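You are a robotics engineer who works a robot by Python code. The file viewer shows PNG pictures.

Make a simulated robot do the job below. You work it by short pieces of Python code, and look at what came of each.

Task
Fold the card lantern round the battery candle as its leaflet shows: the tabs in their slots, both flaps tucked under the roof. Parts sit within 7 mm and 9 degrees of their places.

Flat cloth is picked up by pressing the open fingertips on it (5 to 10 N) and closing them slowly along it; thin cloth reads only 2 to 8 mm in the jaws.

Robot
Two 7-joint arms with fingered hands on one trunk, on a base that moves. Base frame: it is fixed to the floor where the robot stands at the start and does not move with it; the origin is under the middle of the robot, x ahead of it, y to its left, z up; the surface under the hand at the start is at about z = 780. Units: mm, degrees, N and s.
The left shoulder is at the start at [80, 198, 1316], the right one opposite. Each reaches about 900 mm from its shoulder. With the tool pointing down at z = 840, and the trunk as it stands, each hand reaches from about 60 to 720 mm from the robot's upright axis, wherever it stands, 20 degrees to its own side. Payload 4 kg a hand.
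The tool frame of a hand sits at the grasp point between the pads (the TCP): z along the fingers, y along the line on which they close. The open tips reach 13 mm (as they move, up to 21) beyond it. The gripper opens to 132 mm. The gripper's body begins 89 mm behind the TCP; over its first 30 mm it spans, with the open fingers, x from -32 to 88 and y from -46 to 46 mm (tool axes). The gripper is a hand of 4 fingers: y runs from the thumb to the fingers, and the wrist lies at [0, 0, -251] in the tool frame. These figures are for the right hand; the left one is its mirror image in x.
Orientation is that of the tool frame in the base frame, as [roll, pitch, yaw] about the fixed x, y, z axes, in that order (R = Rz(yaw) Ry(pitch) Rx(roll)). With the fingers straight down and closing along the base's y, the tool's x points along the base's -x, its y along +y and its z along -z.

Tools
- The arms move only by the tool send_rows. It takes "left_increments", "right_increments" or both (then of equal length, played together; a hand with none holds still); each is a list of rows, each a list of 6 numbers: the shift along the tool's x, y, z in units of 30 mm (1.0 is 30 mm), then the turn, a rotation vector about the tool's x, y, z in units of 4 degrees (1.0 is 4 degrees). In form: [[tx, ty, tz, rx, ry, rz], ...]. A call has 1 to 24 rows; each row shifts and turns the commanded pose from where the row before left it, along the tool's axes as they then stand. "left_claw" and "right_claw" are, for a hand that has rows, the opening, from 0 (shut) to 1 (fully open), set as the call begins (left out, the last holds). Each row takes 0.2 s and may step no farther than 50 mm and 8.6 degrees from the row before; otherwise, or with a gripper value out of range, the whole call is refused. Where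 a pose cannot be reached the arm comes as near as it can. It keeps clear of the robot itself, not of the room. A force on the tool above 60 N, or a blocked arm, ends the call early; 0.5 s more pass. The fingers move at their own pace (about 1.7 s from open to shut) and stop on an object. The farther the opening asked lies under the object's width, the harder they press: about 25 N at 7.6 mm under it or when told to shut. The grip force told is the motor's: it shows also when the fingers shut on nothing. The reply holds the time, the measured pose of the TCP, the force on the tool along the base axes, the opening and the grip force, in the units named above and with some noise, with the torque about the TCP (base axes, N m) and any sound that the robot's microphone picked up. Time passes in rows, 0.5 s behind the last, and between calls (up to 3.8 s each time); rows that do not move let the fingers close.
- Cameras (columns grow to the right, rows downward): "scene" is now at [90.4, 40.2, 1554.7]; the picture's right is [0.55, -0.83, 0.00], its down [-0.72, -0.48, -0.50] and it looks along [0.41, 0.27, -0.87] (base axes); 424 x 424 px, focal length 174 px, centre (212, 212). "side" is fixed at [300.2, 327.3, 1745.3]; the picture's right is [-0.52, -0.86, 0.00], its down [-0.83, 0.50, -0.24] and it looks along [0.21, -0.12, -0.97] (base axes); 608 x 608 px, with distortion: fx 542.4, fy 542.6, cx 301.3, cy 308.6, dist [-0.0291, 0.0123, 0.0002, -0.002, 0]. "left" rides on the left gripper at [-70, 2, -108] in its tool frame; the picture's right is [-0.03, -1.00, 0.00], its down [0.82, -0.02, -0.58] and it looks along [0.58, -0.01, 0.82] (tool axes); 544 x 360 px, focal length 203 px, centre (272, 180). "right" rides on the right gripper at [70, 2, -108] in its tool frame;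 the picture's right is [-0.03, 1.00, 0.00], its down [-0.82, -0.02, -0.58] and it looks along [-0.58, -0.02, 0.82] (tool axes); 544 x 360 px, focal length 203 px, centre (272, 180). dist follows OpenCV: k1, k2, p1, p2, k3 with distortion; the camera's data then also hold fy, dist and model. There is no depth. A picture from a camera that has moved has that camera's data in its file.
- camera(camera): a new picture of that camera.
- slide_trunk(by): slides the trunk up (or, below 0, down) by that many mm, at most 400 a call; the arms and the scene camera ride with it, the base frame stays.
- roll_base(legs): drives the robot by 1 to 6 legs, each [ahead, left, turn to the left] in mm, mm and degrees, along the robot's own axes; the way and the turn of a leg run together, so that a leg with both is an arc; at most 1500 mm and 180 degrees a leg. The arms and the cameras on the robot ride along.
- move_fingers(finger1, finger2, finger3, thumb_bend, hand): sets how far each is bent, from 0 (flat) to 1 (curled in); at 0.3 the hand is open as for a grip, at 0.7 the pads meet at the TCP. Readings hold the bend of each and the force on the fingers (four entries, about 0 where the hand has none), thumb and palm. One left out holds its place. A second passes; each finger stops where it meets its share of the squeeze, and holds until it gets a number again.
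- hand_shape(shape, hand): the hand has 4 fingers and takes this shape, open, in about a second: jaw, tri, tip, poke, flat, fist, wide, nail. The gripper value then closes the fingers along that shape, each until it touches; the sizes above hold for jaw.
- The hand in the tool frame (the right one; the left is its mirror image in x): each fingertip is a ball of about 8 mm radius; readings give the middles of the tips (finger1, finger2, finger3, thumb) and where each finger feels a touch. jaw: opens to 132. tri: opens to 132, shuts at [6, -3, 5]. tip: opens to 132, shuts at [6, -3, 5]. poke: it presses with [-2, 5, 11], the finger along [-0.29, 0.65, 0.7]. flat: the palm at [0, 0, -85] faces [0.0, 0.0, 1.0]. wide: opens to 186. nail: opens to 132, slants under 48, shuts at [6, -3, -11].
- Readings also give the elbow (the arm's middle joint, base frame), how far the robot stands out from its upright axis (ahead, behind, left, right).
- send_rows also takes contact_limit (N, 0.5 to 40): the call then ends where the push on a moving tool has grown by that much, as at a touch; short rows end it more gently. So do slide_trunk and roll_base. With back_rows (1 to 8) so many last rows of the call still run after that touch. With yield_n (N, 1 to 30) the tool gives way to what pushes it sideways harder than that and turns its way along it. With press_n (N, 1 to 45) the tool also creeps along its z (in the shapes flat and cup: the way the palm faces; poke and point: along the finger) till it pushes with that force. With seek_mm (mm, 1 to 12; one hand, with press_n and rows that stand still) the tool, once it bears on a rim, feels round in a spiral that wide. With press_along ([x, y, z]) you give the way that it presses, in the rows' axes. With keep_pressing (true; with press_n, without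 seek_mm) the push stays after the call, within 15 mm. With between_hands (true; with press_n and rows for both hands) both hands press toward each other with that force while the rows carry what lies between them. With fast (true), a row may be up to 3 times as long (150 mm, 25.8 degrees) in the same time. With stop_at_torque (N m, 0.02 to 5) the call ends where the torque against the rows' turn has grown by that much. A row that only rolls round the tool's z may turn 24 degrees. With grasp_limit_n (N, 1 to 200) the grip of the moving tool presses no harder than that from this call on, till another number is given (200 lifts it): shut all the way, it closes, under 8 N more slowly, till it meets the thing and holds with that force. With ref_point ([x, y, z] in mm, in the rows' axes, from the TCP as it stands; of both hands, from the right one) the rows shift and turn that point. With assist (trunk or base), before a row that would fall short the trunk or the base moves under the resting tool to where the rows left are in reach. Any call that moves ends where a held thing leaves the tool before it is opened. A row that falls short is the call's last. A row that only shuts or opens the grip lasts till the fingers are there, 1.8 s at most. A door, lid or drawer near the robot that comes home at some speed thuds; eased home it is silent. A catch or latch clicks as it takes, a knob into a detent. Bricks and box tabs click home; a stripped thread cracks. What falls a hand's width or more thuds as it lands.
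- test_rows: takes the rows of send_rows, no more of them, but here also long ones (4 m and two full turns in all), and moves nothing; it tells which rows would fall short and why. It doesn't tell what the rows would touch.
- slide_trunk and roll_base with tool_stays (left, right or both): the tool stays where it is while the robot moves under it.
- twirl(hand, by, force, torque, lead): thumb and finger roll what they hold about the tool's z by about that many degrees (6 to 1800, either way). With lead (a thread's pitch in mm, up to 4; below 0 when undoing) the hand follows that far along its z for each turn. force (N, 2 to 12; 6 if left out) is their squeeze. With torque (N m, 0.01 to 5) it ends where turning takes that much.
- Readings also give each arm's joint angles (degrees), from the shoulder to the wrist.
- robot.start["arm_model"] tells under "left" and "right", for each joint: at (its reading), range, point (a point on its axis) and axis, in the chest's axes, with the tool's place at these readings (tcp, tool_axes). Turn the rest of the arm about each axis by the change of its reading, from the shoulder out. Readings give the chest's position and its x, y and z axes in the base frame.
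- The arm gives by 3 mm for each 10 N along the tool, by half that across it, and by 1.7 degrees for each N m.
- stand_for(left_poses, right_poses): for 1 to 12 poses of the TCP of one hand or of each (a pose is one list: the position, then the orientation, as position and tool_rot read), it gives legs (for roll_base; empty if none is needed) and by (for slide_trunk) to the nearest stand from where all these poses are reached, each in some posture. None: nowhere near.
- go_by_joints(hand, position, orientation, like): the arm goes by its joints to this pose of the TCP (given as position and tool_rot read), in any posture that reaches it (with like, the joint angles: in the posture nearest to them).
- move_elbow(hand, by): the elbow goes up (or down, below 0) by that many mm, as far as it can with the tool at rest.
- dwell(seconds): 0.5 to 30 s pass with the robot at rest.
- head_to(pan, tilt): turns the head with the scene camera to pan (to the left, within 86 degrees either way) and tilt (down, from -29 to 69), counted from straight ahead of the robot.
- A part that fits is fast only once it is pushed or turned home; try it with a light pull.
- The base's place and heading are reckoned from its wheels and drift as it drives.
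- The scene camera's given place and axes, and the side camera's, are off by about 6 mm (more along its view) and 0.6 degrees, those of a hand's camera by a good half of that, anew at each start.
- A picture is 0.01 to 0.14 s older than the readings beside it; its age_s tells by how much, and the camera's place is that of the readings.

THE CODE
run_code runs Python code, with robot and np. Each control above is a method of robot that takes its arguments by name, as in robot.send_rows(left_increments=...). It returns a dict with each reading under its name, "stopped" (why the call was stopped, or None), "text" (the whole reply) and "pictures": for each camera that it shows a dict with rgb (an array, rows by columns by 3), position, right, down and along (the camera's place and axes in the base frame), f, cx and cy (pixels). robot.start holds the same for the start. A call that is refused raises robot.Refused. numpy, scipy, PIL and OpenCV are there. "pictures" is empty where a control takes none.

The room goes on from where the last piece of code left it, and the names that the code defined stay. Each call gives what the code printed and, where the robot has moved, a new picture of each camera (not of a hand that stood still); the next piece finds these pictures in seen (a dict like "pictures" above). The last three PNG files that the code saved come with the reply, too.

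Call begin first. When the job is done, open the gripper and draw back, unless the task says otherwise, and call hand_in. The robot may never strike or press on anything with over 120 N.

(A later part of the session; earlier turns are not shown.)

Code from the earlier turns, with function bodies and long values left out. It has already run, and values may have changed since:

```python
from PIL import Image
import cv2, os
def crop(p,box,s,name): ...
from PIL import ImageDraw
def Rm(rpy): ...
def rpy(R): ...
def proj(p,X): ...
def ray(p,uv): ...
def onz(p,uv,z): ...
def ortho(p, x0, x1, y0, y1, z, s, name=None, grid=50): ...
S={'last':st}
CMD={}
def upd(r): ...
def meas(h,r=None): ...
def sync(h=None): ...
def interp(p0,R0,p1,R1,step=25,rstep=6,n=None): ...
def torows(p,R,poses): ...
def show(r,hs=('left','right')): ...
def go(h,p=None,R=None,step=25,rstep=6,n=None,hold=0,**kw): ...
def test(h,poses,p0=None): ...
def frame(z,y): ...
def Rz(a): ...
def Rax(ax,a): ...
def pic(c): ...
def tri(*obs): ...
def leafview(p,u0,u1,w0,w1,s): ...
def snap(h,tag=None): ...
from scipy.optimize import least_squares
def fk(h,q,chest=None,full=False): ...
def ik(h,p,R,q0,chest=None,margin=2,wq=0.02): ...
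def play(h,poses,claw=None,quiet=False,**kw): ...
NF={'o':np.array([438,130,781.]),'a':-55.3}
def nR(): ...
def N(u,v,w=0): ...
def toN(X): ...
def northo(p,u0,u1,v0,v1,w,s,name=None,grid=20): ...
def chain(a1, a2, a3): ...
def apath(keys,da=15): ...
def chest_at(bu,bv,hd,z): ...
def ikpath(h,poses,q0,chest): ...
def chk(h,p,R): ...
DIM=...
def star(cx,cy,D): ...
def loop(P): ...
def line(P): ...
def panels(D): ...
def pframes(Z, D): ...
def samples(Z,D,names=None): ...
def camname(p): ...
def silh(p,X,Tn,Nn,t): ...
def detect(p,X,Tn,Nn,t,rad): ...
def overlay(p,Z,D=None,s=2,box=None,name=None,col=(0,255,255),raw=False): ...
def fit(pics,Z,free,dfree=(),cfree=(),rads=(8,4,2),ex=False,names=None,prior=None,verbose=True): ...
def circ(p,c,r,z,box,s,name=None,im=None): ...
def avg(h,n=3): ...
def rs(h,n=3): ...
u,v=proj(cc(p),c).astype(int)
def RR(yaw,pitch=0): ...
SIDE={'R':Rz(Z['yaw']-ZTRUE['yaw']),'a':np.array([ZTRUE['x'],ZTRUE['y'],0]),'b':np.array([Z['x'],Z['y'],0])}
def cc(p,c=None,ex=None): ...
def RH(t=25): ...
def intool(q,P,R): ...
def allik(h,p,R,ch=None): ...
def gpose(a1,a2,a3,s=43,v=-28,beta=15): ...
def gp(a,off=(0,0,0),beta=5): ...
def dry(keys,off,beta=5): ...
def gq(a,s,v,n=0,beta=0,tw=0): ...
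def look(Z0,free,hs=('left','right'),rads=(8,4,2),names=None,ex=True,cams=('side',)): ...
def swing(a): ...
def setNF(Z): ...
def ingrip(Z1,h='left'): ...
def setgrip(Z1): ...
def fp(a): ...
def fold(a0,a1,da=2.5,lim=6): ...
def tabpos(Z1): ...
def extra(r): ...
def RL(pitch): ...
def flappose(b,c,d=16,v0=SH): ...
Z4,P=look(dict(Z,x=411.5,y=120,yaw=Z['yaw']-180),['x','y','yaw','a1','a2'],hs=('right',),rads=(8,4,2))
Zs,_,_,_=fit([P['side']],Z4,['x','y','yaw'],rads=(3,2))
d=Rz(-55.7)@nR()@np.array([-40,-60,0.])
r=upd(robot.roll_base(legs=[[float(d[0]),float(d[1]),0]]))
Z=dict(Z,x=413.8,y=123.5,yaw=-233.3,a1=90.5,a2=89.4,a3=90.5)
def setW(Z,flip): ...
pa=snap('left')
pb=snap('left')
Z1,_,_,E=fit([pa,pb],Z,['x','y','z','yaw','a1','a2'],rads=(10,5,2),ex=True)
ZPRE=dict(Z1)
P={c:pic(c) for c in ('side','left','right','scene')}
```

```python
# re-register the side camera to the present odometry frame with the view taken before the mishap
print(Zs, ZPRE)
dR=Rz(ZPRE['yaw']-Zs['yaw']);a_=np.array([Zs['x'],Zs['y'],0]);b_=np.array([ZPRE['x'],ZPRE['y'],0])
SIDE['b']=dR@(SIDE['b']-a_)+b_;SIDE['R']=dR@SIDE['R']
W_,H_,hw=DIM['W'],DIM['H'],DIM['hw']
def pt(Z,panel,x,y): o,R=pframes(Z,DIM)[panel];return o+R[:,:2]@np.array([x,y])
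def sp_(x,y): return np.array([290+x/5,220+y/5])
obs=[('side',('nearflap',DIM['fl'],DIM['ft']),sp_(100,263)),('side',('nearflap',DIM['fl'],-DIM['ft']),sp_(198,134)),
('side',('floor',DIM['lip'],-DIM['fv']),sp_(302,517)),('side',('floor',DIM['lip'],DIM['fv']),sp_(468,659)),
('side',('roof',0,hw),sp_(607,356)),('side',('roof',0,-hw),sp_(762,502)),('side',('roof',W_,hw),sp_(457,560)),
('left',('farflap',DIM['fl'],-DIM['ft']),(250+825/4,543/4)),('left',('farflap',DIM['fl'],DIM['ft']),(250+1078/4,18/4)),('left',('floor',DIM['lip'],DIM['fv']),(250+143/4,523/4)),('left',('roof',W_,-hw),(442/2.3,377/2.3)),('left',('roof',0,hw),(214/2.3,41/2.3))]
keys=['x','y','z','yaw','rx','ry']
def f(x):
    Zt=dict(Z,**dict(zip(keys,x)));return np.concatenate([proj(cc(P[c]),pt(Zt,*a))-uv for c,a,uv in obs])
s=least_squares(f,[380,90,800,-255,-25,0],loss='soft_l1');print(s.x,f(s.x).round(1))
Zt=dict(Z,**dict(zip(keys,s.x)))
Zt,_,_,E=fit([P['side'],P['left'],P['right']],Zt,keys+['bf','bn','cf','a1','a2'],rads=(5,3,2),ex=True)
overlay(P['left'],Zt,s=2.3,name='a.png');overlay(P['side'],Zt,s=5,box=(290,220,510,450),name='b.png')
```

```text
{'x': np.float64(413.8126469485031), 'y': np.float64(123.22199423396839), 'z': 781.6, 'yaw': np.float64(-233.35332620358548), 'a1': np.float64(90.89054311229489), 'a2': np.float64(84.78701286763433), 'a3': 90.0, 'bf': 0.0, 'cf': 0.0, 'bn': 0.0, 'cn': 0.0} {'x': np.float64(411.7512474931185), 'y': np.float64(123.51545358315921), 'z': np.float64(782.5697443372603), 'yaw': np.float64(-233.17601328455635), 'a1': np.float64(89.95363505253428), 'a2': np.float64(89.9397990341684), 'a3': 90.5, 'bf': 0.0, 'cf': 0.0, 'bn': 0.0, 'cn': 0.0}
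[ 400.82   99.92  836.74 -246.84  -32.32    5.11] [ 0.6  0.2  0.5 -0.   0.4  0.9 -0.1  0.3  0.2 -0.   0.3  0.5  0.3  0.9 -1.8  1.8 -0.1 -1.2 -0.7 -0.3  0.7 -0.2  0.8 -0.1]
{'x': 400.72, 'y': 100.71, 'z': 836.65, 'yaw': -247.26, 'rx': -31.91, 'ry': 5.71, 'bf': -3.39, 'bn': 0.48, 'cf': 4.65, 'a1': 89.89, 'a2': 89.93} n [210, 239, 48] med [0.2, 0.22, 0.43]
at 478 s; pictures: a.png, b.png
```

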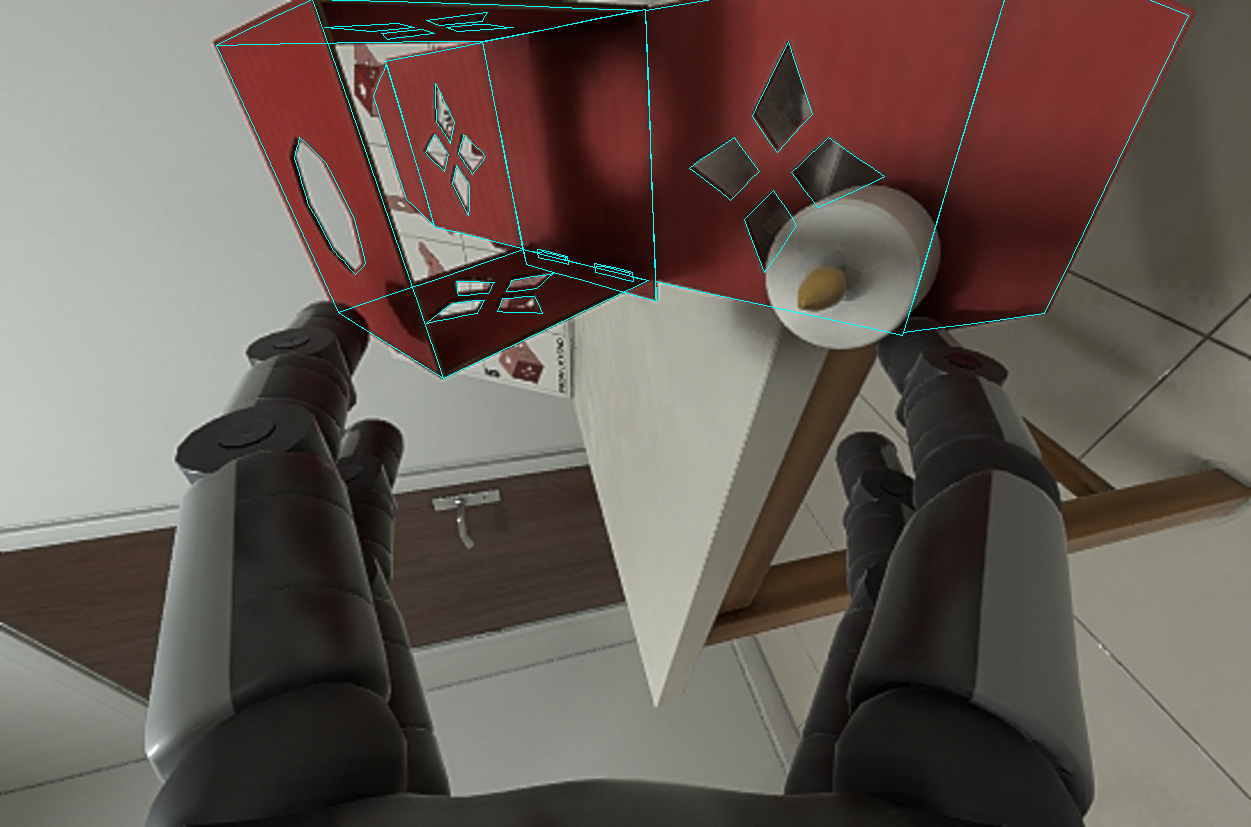

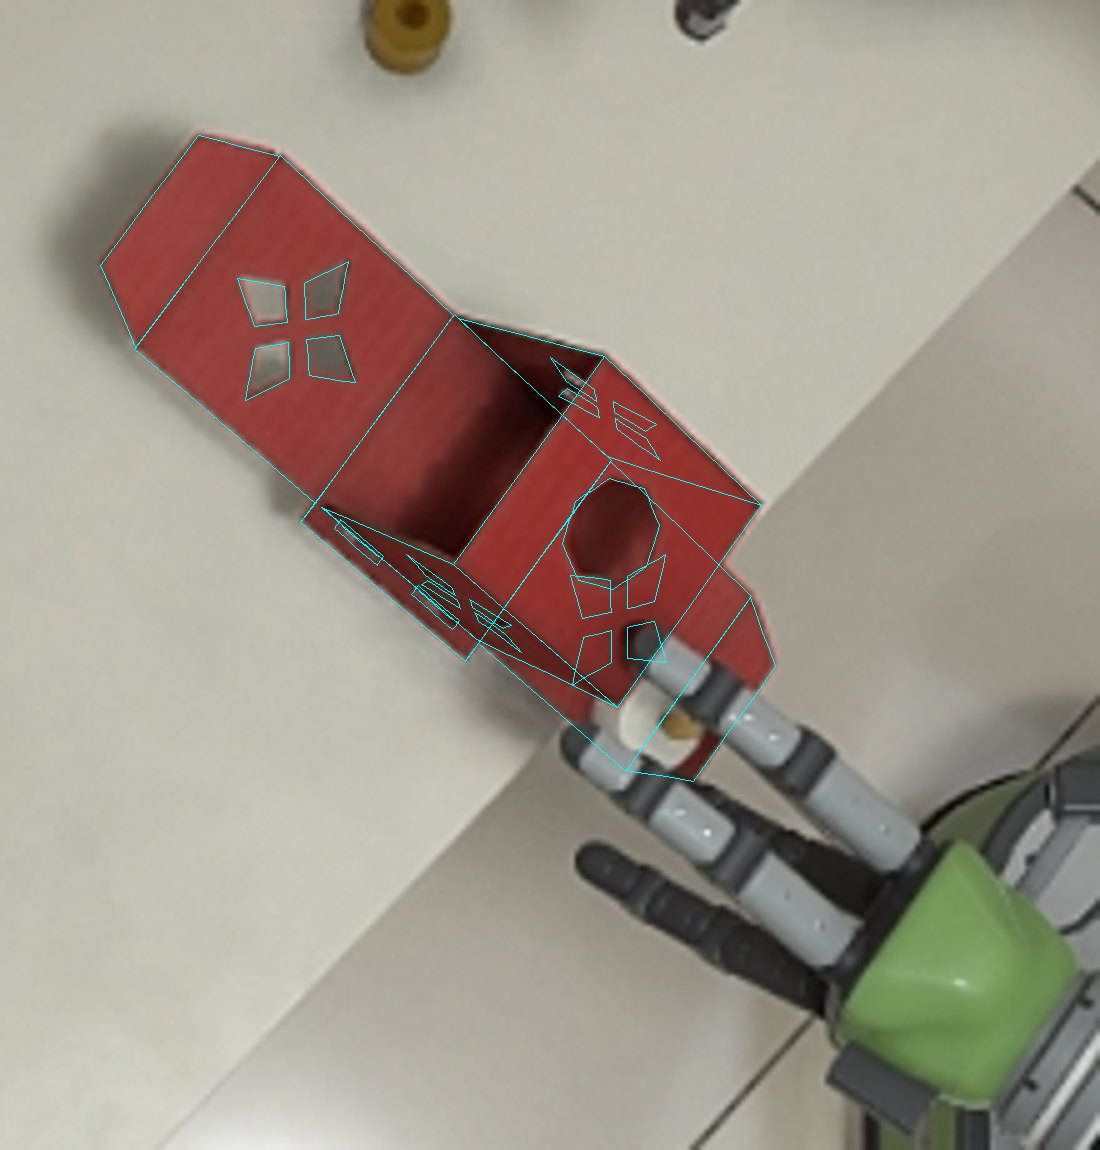

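```python
ZT=dict(Zt)
# table frame: origin on the edge, x along the edge (to the right), y into the table
qs=cc(P['side'])
e1=onz(qs,sp_(165,1147),780.7);e2=onz(qs,sp_(1098,160),780.7)
ex_=(e2-e1)/np.linalg.norm(e2-e1);TR=np.stack([ex_,np.cross([0,0,1],ex_),[0,0,1]],1)
o_=e1+ex_*((np.array([ZT['x'],ZT['y'],780.7])-e1)@ex_)
TF={'o':o_,'R':TR}
def toT(X): return (np.asarray(X)-TF['o'])@TF['R']
def T_(a,b,c): return TF['o']+TF['R']@np.array([a,b,c],float)
print('table frame',o_,np.degrees(np.arctan2(ex_[1],ex_[0])))
F=pframes(ZT,DIM);PP=panels(DIM)
tot=0;com=0
for k,(o,R) in F.items():
    poly=np.array(PP[k][1],float);A=cv2.contourArea(poly.astype(np.float32));c=o+R[:,:2]@poly.mean(0);tot+=A;com=com+A*c
    print(k,toT(o+poly@R[:,:2].T).round(0).tolist(),'n',(R[:,2]@TR).round(2))
print('com',toT(com/tot),tot)
pl,Ql=meas('left');print('TCP',toT(pl),'\n',TR.T@Ql)
for nm,t in zip(('f1','f2','f3','th'),S['last']['left_fingertips']):
    X=pl+Ql@np.array(t);print(nm,toT(X),'in far',F['far'][1].T@(X-F['far'][0]),'flap',F['farflap'][1].T@(X-F['farflap'][0]),'roof',F['roof'][1].T@(X-F['roof'][0]))
ql=cc(P['left']);o,R=F['far']
def onplane(q,uv,o,n): d=ray(q,uv);return q['position']+d*((o-q['position'])@n)/(d@n)
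ct=onplane(ql,(250+467/4,477/4),o+R[:,2]*18.2,R[:,2]);print('candle top',R.T@(ct-o),toT(ct),'tool',Ql.T@(ct-pl))
tipc=tri((ql,(250+397/4,530/4)),(qs,sp_(697,728)));print(tipc,R.T@(tipc[0]-o))
print('cam',toT(ql['position']),'right tcp',toT(meas('right')[0]),'chest',toT(S['last']['chest position']))
print('nut',toT(onz(qs,(371,224),795)),'cup',toT(onz(qs,(362,183),781)))
```

```text
table frame [320.18  79.13 780.7 ] -75.00233820713639
floor [[33.0, 125.0, 83.0], [-55.0, 113.0, 74.0], [-40.0, 41.0, 29.0], [47.0, 53.0, 37.0]] n [-0.01 -0.54  0.84]
back [[47.0, 55.0, 39.0], [46.0, 7.0, 114.0], [32.0, 75.0, 157.0], [33.0, 123.0, 81.0]] n [-0.99 -0.14 -0.1 ]
roof [[46.0, 7.0, 114.0], [-34.0, -4.0, 107.0], [-48.0, 64.0, 149.0], [32.0, 75.0, 157.0]] n [ 0.01  0.53 -0.84]
front [[-34.0, -4.0, 107.0], [-32.0, 44.0, 32.0], [-46.0, 111.0, 74.0], [-48.0, 64.0, 149.0]] n [0.99 0.13 0.1 ]
far [[-32.0, 42.0, 29.0], [-18.0, -28.0, -21.0], [61.0, -17.0, -13.0], [47.0, 53.0, 37.0]] n [-0.   -0.58  0.81]
farflap [[-17.0, -28.0, -21.0], [0.0, -49.0, -34.0], [53.0, -42.0, -28.0], [61.0, -17.0, -13.0]] n [-0.02 -0.52  0.86]
near [[32.0, 124.0, 82.0], [18.0, 197.0, 129.0], [-61.0, 187.0, 121.0], [-47.0, 114.0, 75.0]] n [-0.01 -0.54  0.84]
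nearflap [[17.0, 197.0, 129.0], [-0.0, 218.0, 143.0], [-53.0, 211.0, 137.0], [-61.0, 187.0, 121.0]] n [-0.01 -0.54  0.84]
com [-0.78 69.24 78.17] 46275.764510421985
TCP [-35.48 -24.33  60.  ] 
 [[-0.99 -0.03 -0.12]
 [-0.12  0.26  0.96]
 [-0.    0.97 -0.26]]
f1 [-21.63   2.23 129.72] in far [-23.8  -24.87 104.77] flap [-102.74  -24.87  113.48] roof [ 65.5  -25.28 -16.19]
f2 [-56.14  -2.25 129.52] in far [-25.86 -59.52 107.32] flap [-104.58  -59.52  116.18] roof [100.15 -23.39 -18.74]
f3 [-51.53 -40.25 -13.35] in far [ 87.49 -74.27  13.46] flap [  0.79 -74.27  13.44] roof [ 114.59 -130.99   81.7 ]
th [-14.28 -36.75 -13.  ] in far [ 90.7  -37.04  11.6 ] flap [  3.83 -37.04  11.33] roof [  77.35 -134.08   83.63]
candle top [ 73.58 -19.16  18.2 ] [  0.48 -24.49   3.98] tool [-35.57 -55.34  10.13]
(array([287.53,  70.22, 802.02]), [3.0210109244733725, 0.9023638157988133]) [ 71.05 -19.01  37.74]
cam [  49.16 -117.49   87.97] right tcp [147.73 187.68 201.8 ] chest [ 231.62 -495.39  446.4 ]
nut [126.66 222.97  14.3 ] cup [182.72 296.58   0.3 ]
at 478 s; pictures: none, as the robot has not moved
```

```python
PL0,QL0=CMD['left']
AX=TF['R'][:,0]
def tip(a):
    Rr=Rax(AX,-a);return TF['o']+Rr@(PL0-TF['o'])+AX*min(a/10,1.5),Rr@QL0
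def rotZ(Z,a):
    Rr=Rax(AX,-a);o,R=pframes(Z,DIM)['floor'];o=TF['o']+Rr@(o-TF['o']);e=rpy(Rr@R)
    return dict(Z,x=o[0],y=o[1],z=o[2],rx=e[0],ry=e[1],yaw=e[2])
r=play('left',[tip(a) for a in np.arange(0.5,12.1,0.5)]);print(extra(r))
Zt,P=look(rotZ(ZT,12),keys+['bf','cf'],rads=(8,4,2),hs=('left',))
F=pframes(Zt,DIM);pl,Ql=meas('left');X=pl+Ql@np.array(S['last']['left_fingertips'][3]);print(F['far'][1].T@(X-F['far'][0]),F['far'][1][:,2]@TR)
overlay(P['left'],Zt,s=2.3,name='a.png')
```

```text
t=483.6 stopped=None
 left p=[299.0, 108.7, 843.2] rot=[117.2, -1.7, 111.7] F=[0.2, 0.2, 0.6] T=[0.02, 0.01, 0.0] w=131.1 gf=0.1 ff=[0.1, 0.0, 0.1, 0.0, 0.2, 0.1] q=[-34.4, -40.4, 79.0, 52.2, 5.7, -32.2, 9.2]
["left joints allow a turn about the tool's z of: [180.0, -160.0]", 'stops so far: 1']
{'x': 403.47, 'y': 96.65, 'z': 813.53, 'yaw': 113.2, 'rx': -19.39, 'ry': 3.66, 'bf': -3.34, 'cf': 61.71} n [213, 194] med [0.24, 0.25]
[ 83.69 -38.09  10.64] [-0.   -0.39  0.92]
at 484 s; pictures: scene, left, side, a.png
```

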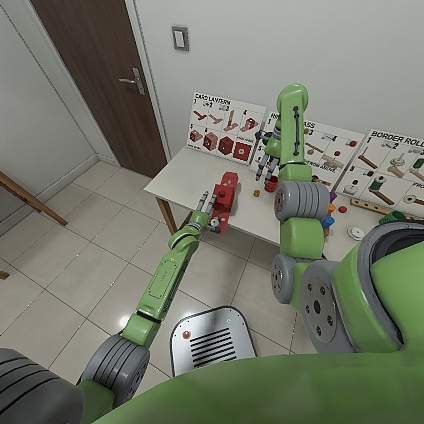

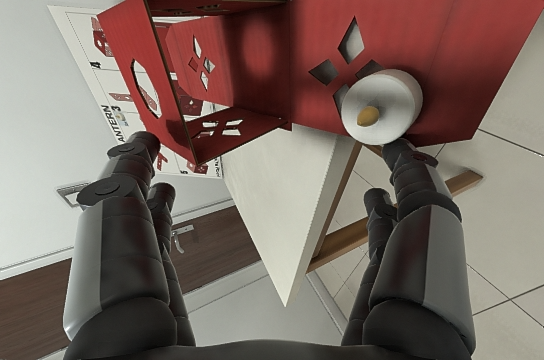

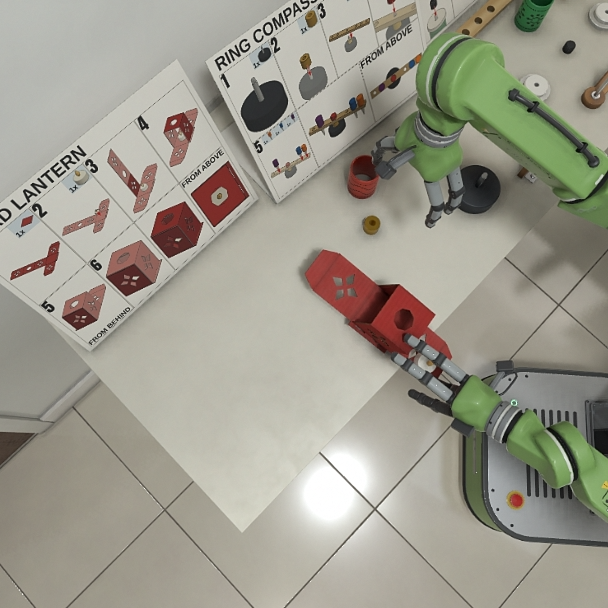

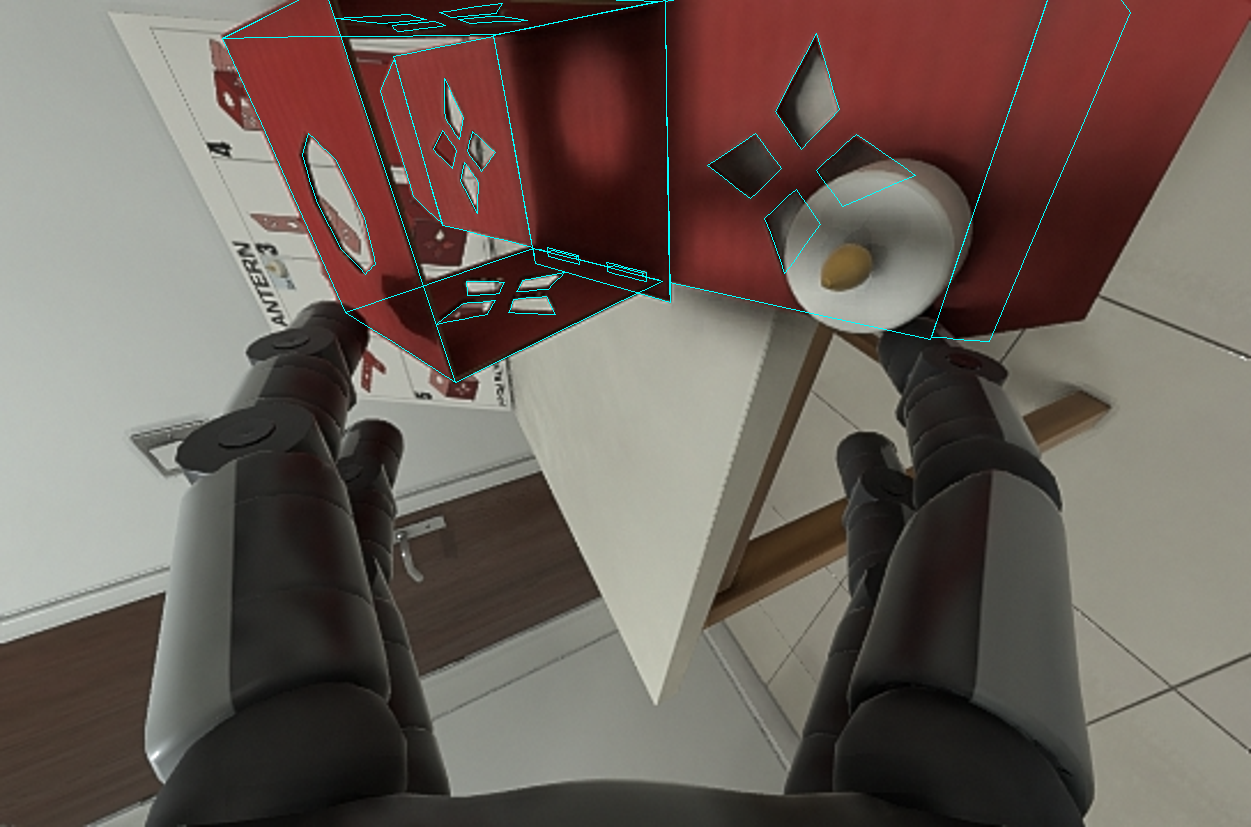

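```python
r=play('left',[tip(a) for a in np.arange(13,38.1,1.05)]);print(extra(r))
Zt,P=look(rotZ(dict(Zt,cf=2),21),keys+['bf'],rads=(10,5,2),hs=('left',))
F=pframes(Zt,DIM);pl,Ql=meas('left');X=pl+Ql@np.array(S['last']['left_fingertips'][3]);print(F['far'][1].T@(X-F['far'][0]),F['far'][1][:,2]@TR)
overlay(P['left'],Zt,s=2.3,name='a.png')
```

```text
t=488.8 stopped=None
 left p=[323.6, 115.8, 843.1] rot=[142.1, -4.0, 110.5] F=[-0.5, 1.0, 0.7] T=[0.02, 0.02, 0.04] w=131.1 gf=0.2 ff=[0.0, 0.1, 0.1, 0.1, 0.0, 0.1] q=[-35.7, -17.6, 84.4, 31.3, 15.4, -70.4, 19.3]
["left joints allow a turn about the tool's z of: [190.0, -150.0]", 'stops so far: 1']
{'x': 410.76, 'y': 95.64, 'z': 781.71, 'yaw': 112.24, 'rx': 0.69, 'ry': 0.3, 'bf': -2.78} n [219, 254] med [0.14, 0.2]
[ 86.15 -37.37  13.74] [-0.   -0.04  1.  ]
at 489 s; pictures: scene, left, side, a.png
```

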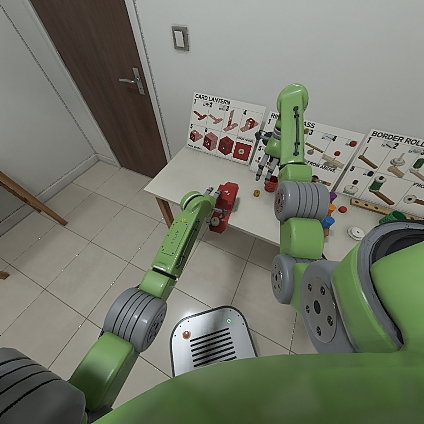

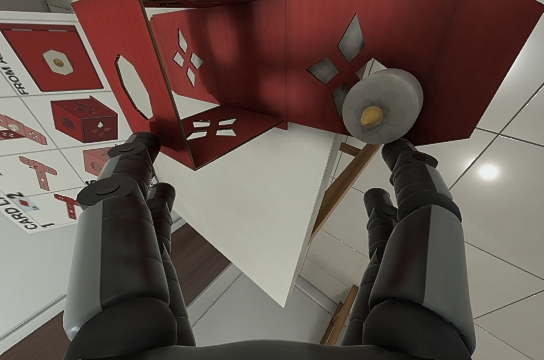

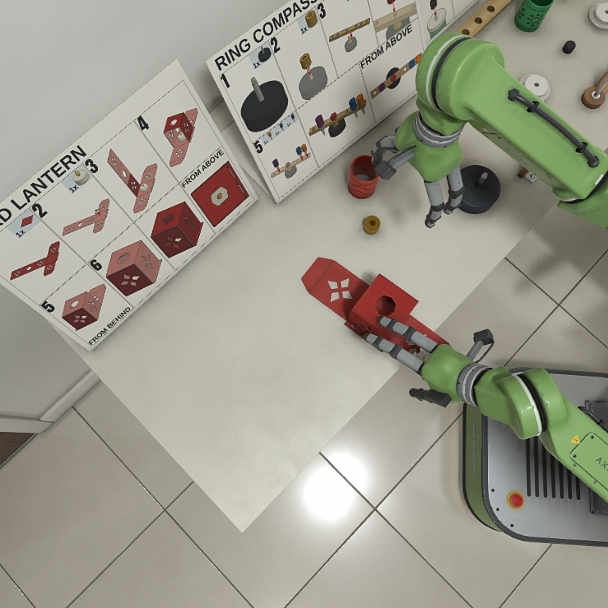

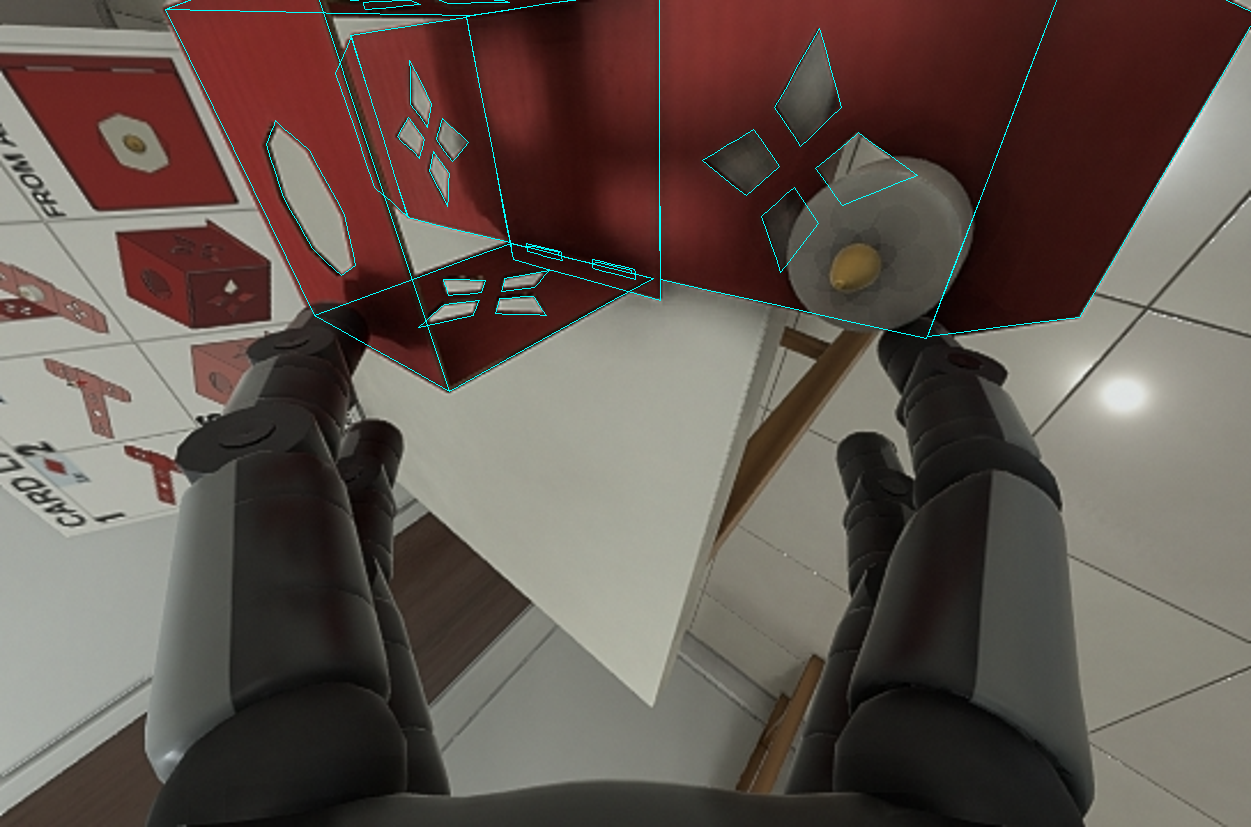

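```python
p0,Q0=CMD['left']
go('left',p0+TR@np.array([-4,-8,14]),step=2)
go('left',p0+TR@np.array([-4,-35,75]),step=8)
rs('left')
Z=dict(Zt,z=781.9,rx=0,ry=0,bf=0,cf=0,bn=0,a1=90,a2=90,a3=90)
Z,P=look(Z,['x','y','yaw','bf','a1','a2'],rads=(6,3,2),hs=('left',))
F=pframes(Z,DIM);ql=cc(P['left']);qs=cc(P['side'])
overlay(P['left'],Z,s=2.3,name='a.png');overlay(P['side'],Z,s=5,box=(290,220,510,450),name='b.png')
print('floor centre',toT([Z['x'],Z['y'],Z['z']]))
```

```text
t=490.8 stopped=None
 left p=[315.9, 116.2, 856.7] rot=[141.9, -4.0, 110.4] F=[-0.1, -0.1, 0.2] T=[0.01, 0.0, -0.03] w=131.1 gf=0.1 ff=[0.1, 0.0, 0.0, 0.0, 0.0, 0.0] q=[-35.2, -20.1, 87.2, 33.6, 16.9, -73.5, 19.6]
t=493.1 stopped=None
 left p=[290.2, 110.7, 918.4] rot=[141.9, -4.0, 110.4] F=[-0.5, -0.6, -0.9] T=[-0.01, 0.0, 0.01] w=131.1 gf=0.0 ff=[0.0, 0.0, 0.1, 0.0, 0.0, 0.1] q=[-34.8, -27.4, 96.5, 41.0, 21.6, -85.2, 22.9]
{'x': 410.28, 'y': 96.75, 'yaw': 112.29, 'bf': -1.23, 'a1': 89.49, 'a2': 90.1} n [251, 132] med [0.18, 0.19]
floor centre [ 6.29 91.59  1.2 ]
at 495 s; pictures: scene, left, side, a.png, b.png
```

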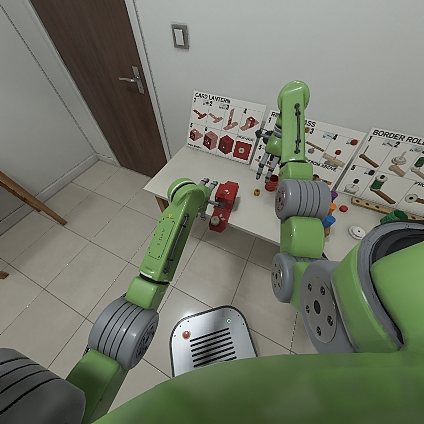

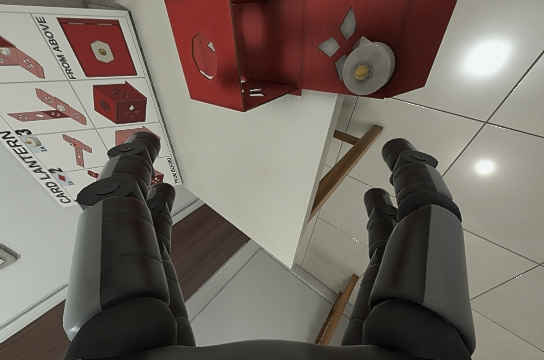

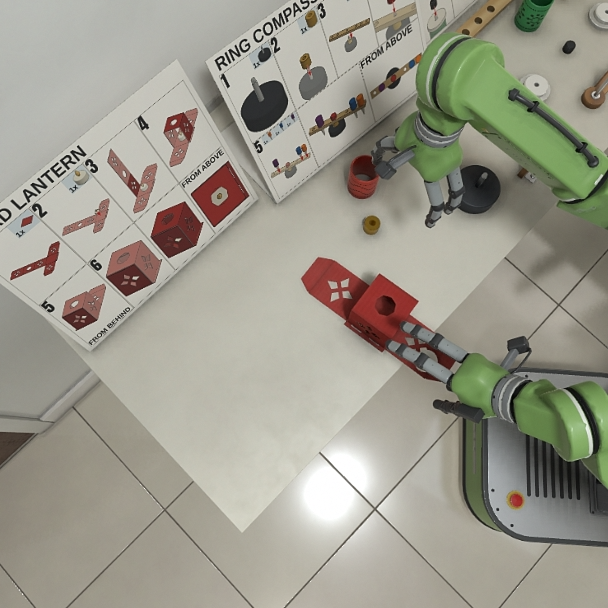

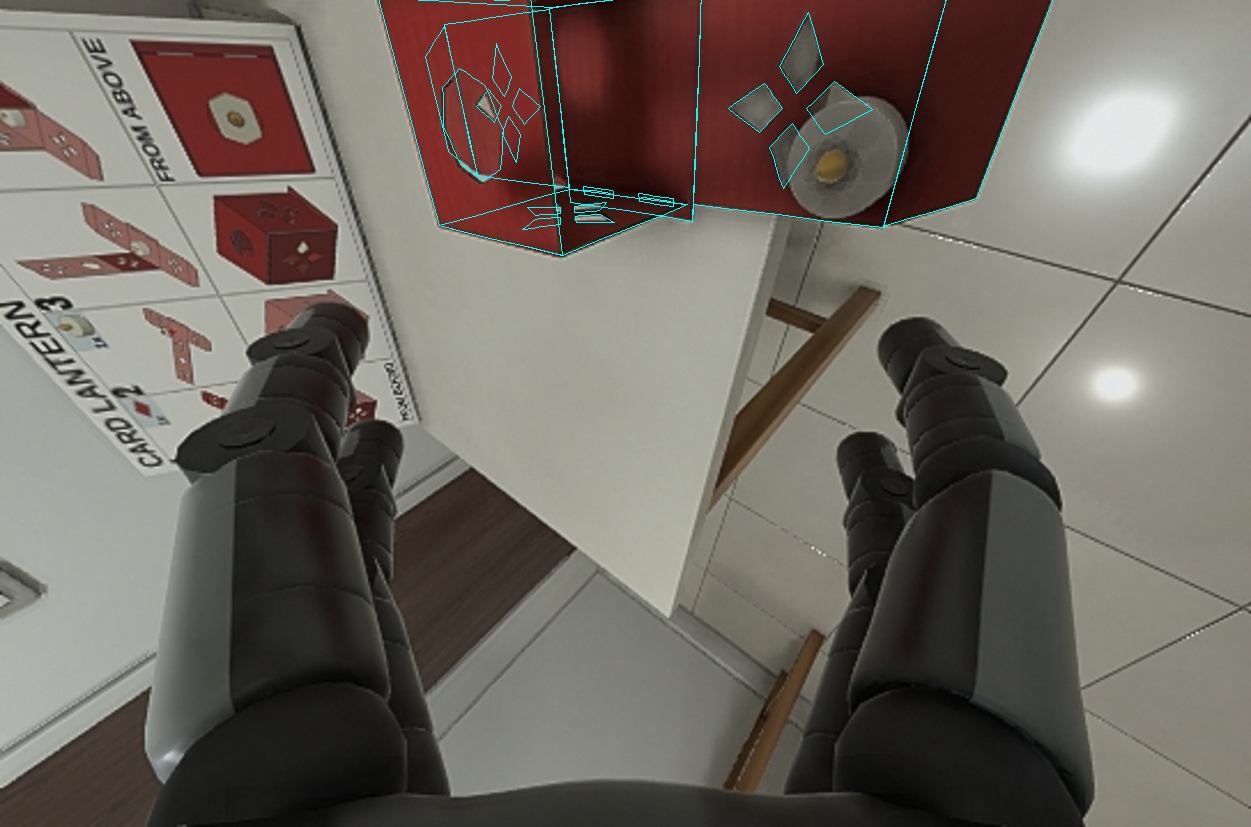

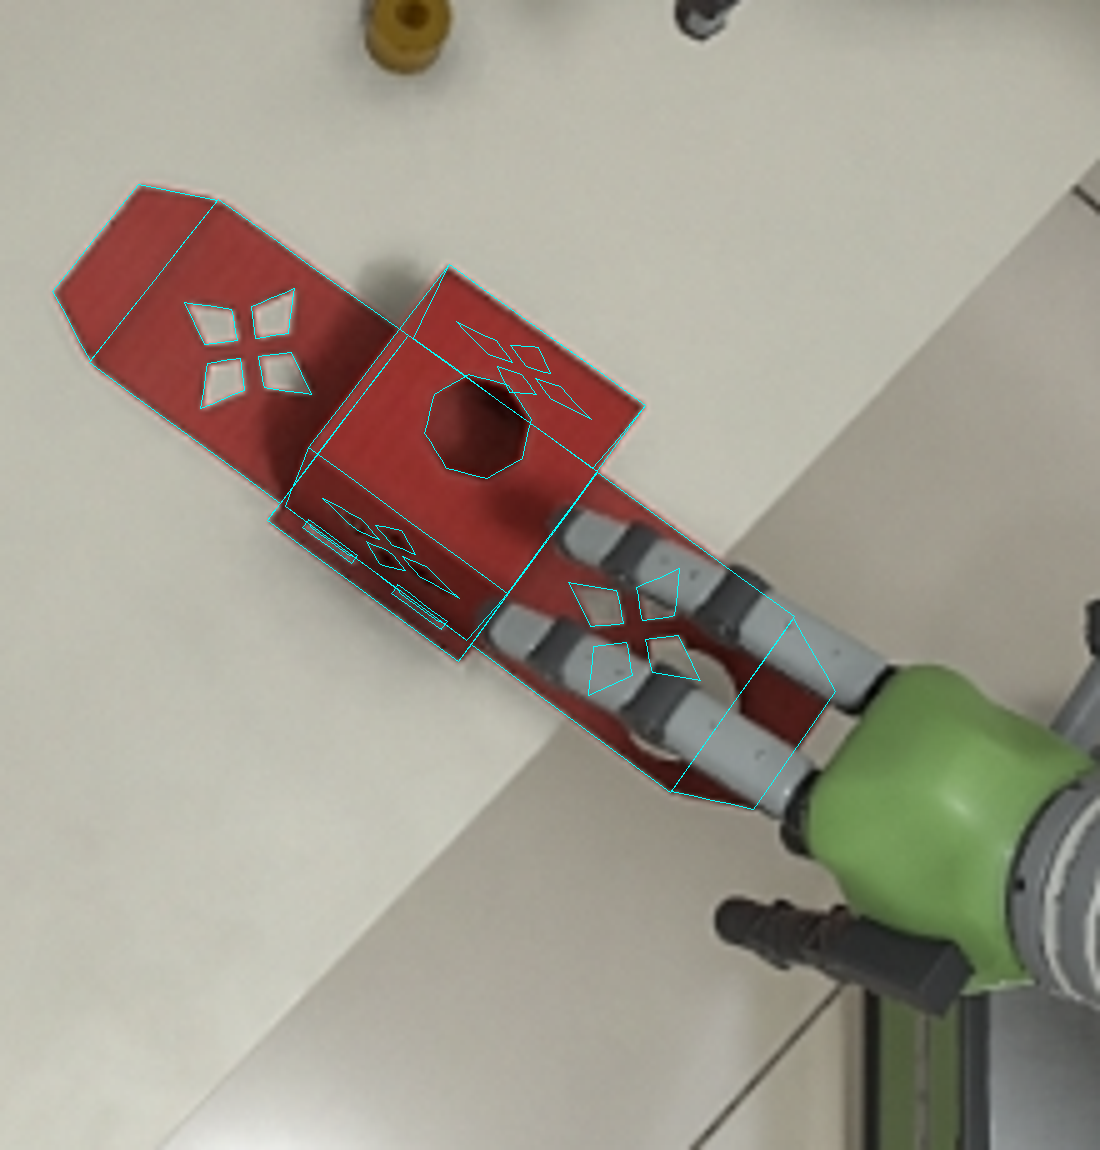

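```python
from matplotlib.path import Path as MPath
def cloud(Z):
    F=pframes(Z,DIM);P=panels(DIM);out={}
    for k,(o,R) in F.items():
        poly=np.array(P[k][1],float);lo=poly.min(0);hi=poly.max(0)
        g=np.stack(np.meshgrid(np.arange(lo[0],hi[0],2.),np.arange(lo[1],hi[1],2.)),-1).reshape(-1,2);g=g[MPath(poly).contains_points(g)]
        e=np.vstack([np.linspace(a,b,60) for a,b in loop(poly)]);out[k]=o+np.vstack([g,e])@R[:,:2].T
    return out
def handballs(h,p,R,yt):
    k=(yt-6)/68;B=[]
    J=np.array([[yt,5,9.3],[21+k*43,-22-3*k,10.5],[35+k*19,-51-3*k,12.5],[33,-97,12.5]])
    for nm,sx,sy in (('f1',1,1),('f2',-1,1),('f3',-1,-1),('th',1,-1)):
        for i in range(3):
            for t in np.linspace(0,1,8 if i<2 else 10):
                j=J[i]*(1-t)+J[i+1]*t;B.append((nm,18*sx,sy*j[0],j[1],j[2]))
    for x in (-20,0,20):
        for y in (-32,-11,11,32):
            for z in (-103,-125): B.append(('palm',x,y,z,15))
    for z in np.arange(-140,-200,-12): B.append(('flange',0,0,z,36))
    for z in np.arange(-200,-270,-15): B.append(('wrist',0,0,z,58))
    for x in (40,55): B.append(('cam',x,0,-120,12))
    B+= [('cam',76,2,-114,20),('cam',80,0,-140,12),('cam',60,0,-150,10)]
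    for z in (-112,-125,-138): B.append(('block',-47,0,z,14))
    nm=np.array([b[0] for b in B]);A=np.array([b[1:] for b in B],float)
    if h=='left': A[:,0]*=-1
    return nm,p+A[:,:3]@R.T,A[:,3]
from scipy.spatial import cKDTree
def clear(h,poses,yt,Z,candle=None,other=None,lim=8):
    C=cloud(Z);T={k:cKDTree(v) for k,v in C.items()};res={}
    def put(nm,d,k,i):
        for n in set(nm):
            m=d[nm==n].min()
            if m<res.get((n,k),(1e9,))[0]: res[(n,k)]=(round(float(m),1),i)
    for i,(p,R) in enumerate(poses):
        nm,X,r=handballs(h,p,R,yt)
        for k,t in T.items(): put(nm,t.query(X)[0]-r-1.2,k,i)
        Y=toT(X);dy=np.maximum(-Y[:,1],0);dz=np.maximum(Y[:,2],0)+np.maximum(-25-Y[:,2],0);put(nm,np.hypot(dy,dz)-r,'table',i)
        if candle is not None:
            d=X-candle;rr=np.hypot(d[:,0],d[:,1]);put(nm,np.hypot(np.maximum(rr-19,0),np.maximum(d[:,2]-17,0))-r,'candle',i);put(nm,np.hypot(np.maximum(rr-5,0),np.maximum(d[:,2]-37,0))-r,'flame',i)
        if other is not None:
            n2,X2,r2=handballs(*other);put(nm,(np.linalg.norm(X[:,None]-X2[None],axis=2)-r2[None]).min(1)-r,'otherhand',i)
    out=sorted([(v[0],k[0],k[1],v[1]) for k,v in res.items() if v[0]<lim]);print('clear',h,[(a,str(b),c,d) for a,b,c,d in out]);return out
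def showballs(p,h,pose,yt,name,s=2,box=None):
    q=cc(p);box=box or (0,0,p['rgb'].shape[1],p['rgb'].shape[0]);im=Image.fromarray(p['rgb']).crop(box);im=im.resize((int(im.width*s),int(im.height*s)),Image.BICUBIC);d=ImageDraw.Draw(im)
    nm,X,r=handballs(h,*pose,yt)
    for x,rr in zip(X,r):
        z=(x-q['position'])@q['along']
        if z>30: u,v=(proj(q,x)-box[:2])*s;k=rr*q['f']/z*s;d.ellipse([u-k,v-k,u+k,v+k],outline=(255,255,0))
    im.save(name)
setW(Z,True)
showballs(P['side'],'left',meas('left'),74,'a.png',4,(340,270,600,480))
showballs(P['side'],'right',meas('right'),64,'b.png',4,(340,20,600,250))
ct=onz(ql,(842/2.3,160/2.3),781.9+18.2);print(toN(ct));CAND=ct-[0,0,17]
u,v=proj(ql,ct).astype(int);circ(P['left'],ct,19,(783.1,800.1),(u-50,v-50,u+50,v+50),6).save('c.png')
```

```text
Traceback (most recent call last):
  File "code65", line 2, in <module>
    from matplotlib.path import Path as MPath
ModuleNotFoundError: No module named 'matplotlib'
at 495 s; pictures: none, as the robot has not moved
```

```python
def inside(poly,g):
    ok=np.ones(len(g),bool)
    for a,b in loop(poly): ok&=((b[0]-a[0])*(g[:,1]-a[1])-(b[1]-a[1])*(g[:,0]-a[0]))>=0
    return ok
def cloud(Z):
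    F=pframes(Z,DIM);P=panels(DIM);out={}
    for k,(o,R) in F.items():
        poly=np.array(P[k][1],float);lo=poly.min(0);hi=poly.max(0)
        g=np.stack(np.meshgrid(np.arange(lo[0],hi[0],2.),np.arange(lo[1],hi[1],2.)),-1).reshape(-1,2);g=g[inside(poly,g)]
        e=np.vstack([np.linspace(a,b,60) for a,b in loop(poly)]);out[k]=o+np.vstack([g,e])@R[:,:2].T
    return out
def handballs(h,p,R,yt):
    k=(yt-6)/68;B=[]
    J=np.array([[yt,5,9.3],[21+k*43,-22-3*k,10.5],[35+k*19,-51-3*k,12.5],[33,-97,12.5]])
    for nm,sx,sy in (('f1',1,1),('f2',-1,1),('f3',-1,-1),('th',1,-1)):
        for i in range(3):
            for t in np.linspace(0,1,8 if i<2 else 10):
                j=J[i]*(1-t)+J[i+1]*t;B.append((nm,18*sx,sy*j[0],j[1],j[2]))
    for x in (-20,0,20):
        for y in (-32,-11,11,32):
            for z in (-103,-125): B.append(('palm',x,y,z,15))
    for z in np.arange(-140,-200,-12): B.append(('flange',0,0,z,36))
    for z in np.arange(-200,-270,-15): B.append(('wrist',0,0,z,58))
    for x in (40,55): B.append(('cam',x,0,-120,12))
    B+= [('cam',76,2,-114,20),('cam',80,0,-140,12),('cam',60,0,-150,10)]
    for z in (-112,-125,-138): B.append(('block',-47,0,z,14))
    nm=np.array([b[0] for b in B]);A=np.array([b[1:] for b in B],float)
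    if h=='left': A[:,0]*=-1
    return nm,p+A[:,:3]@R.T,A[:,3]
from scipy.spatial import cKDTree
def clear(h,poses,yt,Z,candle=None,other=None,lim=8):
    C=cloud(Z);T={k:cKDTree(v) for k,v in C.items()};res={}
    def put(nm,d,k,i):
        for n in set(nm):
            m=d[nm==n].min()
            if m<res.get((n,k),(1e9,))[0]: res[(n,k)]=(round(float(m),1),i)
    for i,(p,R) in enumerate(poses):
        nm,X,r=handballs(h,p,R,yt)
        for k,t in T.items(): put(nm,t.query(X)[0]-r-1.2,k,i)
        Y=toT(X);dy=np.maximum(-Y[:,1],0);dz=np.maximum(Y[:,2],0)+np.maximum(-25-Y[:,2],0);put(nm,np.hypot(dy,dz)-r,'table',i)
        if candle is not None:
            d=X-candle;rr=np.hypot(d[:,0],d[:,1]);put(nm,np.hypot(np.maximum(rr-19,0),np.maximum(d[:,2]-17,0))-r,'candle',i);put(nm,np.hypot(np.maximum(rr-5,0),np.maximum(d[:,2]-37,0))-r,'flame',i)
        if other is not None:
            n2,X2,r2=handballs(*other);put(nm,(np.linalg.norm(X[:,None]-X2[None],axis=2)-r2[None]).min(1)-r,'otherhand',i)
    out=sorted([(v[0],str(k[0]),k[1],v[1]) for k,v in res.items() if v[0]<lim]);print('clear',h,out);return out
def showballs(p,h,pose,yt,name,s=2,box=None):
    q=cc(p);box=box or (0,0,p['rgb'].shape[1],p['rgb'].shape[0]);im=Image.fromarray(p['rgb']).crop(box);im=im.resize((int(im.width*s),int(im.height*s)),Image.BICUBIC);d=ImageDraw.Draw(im)
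    nm,X,r=handballs(h,*pose,yt)
    for x,rr in zip(X,r):
        z=(x-q['position'])@q['along']
        if z>30: u,v=(proj(q,x)-box[:2])*s;k=rr*q['f']/z*s;d.ellipse([u-k,v-k,u+k,v+k],outline=(255,255,0))
    im.save(name)
setW(Z,True)
showballs(P['side'],'left',meas('left'),74,'a.png',4,(340,270,600,480))
showballs(P['side'],'right',meas('right'),64,'b.png',4,(340,20,600,250))
ct=onz(ql,(842/2.3,160/2.3),781.9+18.2);print(toN(ct));CAND=ct-[0,0,17]
u,v=proj(ql,ct).astype(int);circ(P['left'],ct,19,(783.1,800.1),(u-50,v-50,u+50,v+50),6).save('c.png')
```

```text
[ -13.69 -115.06   18.2 ]
at 495 s; pictures: a.png, b.png, c.png
```

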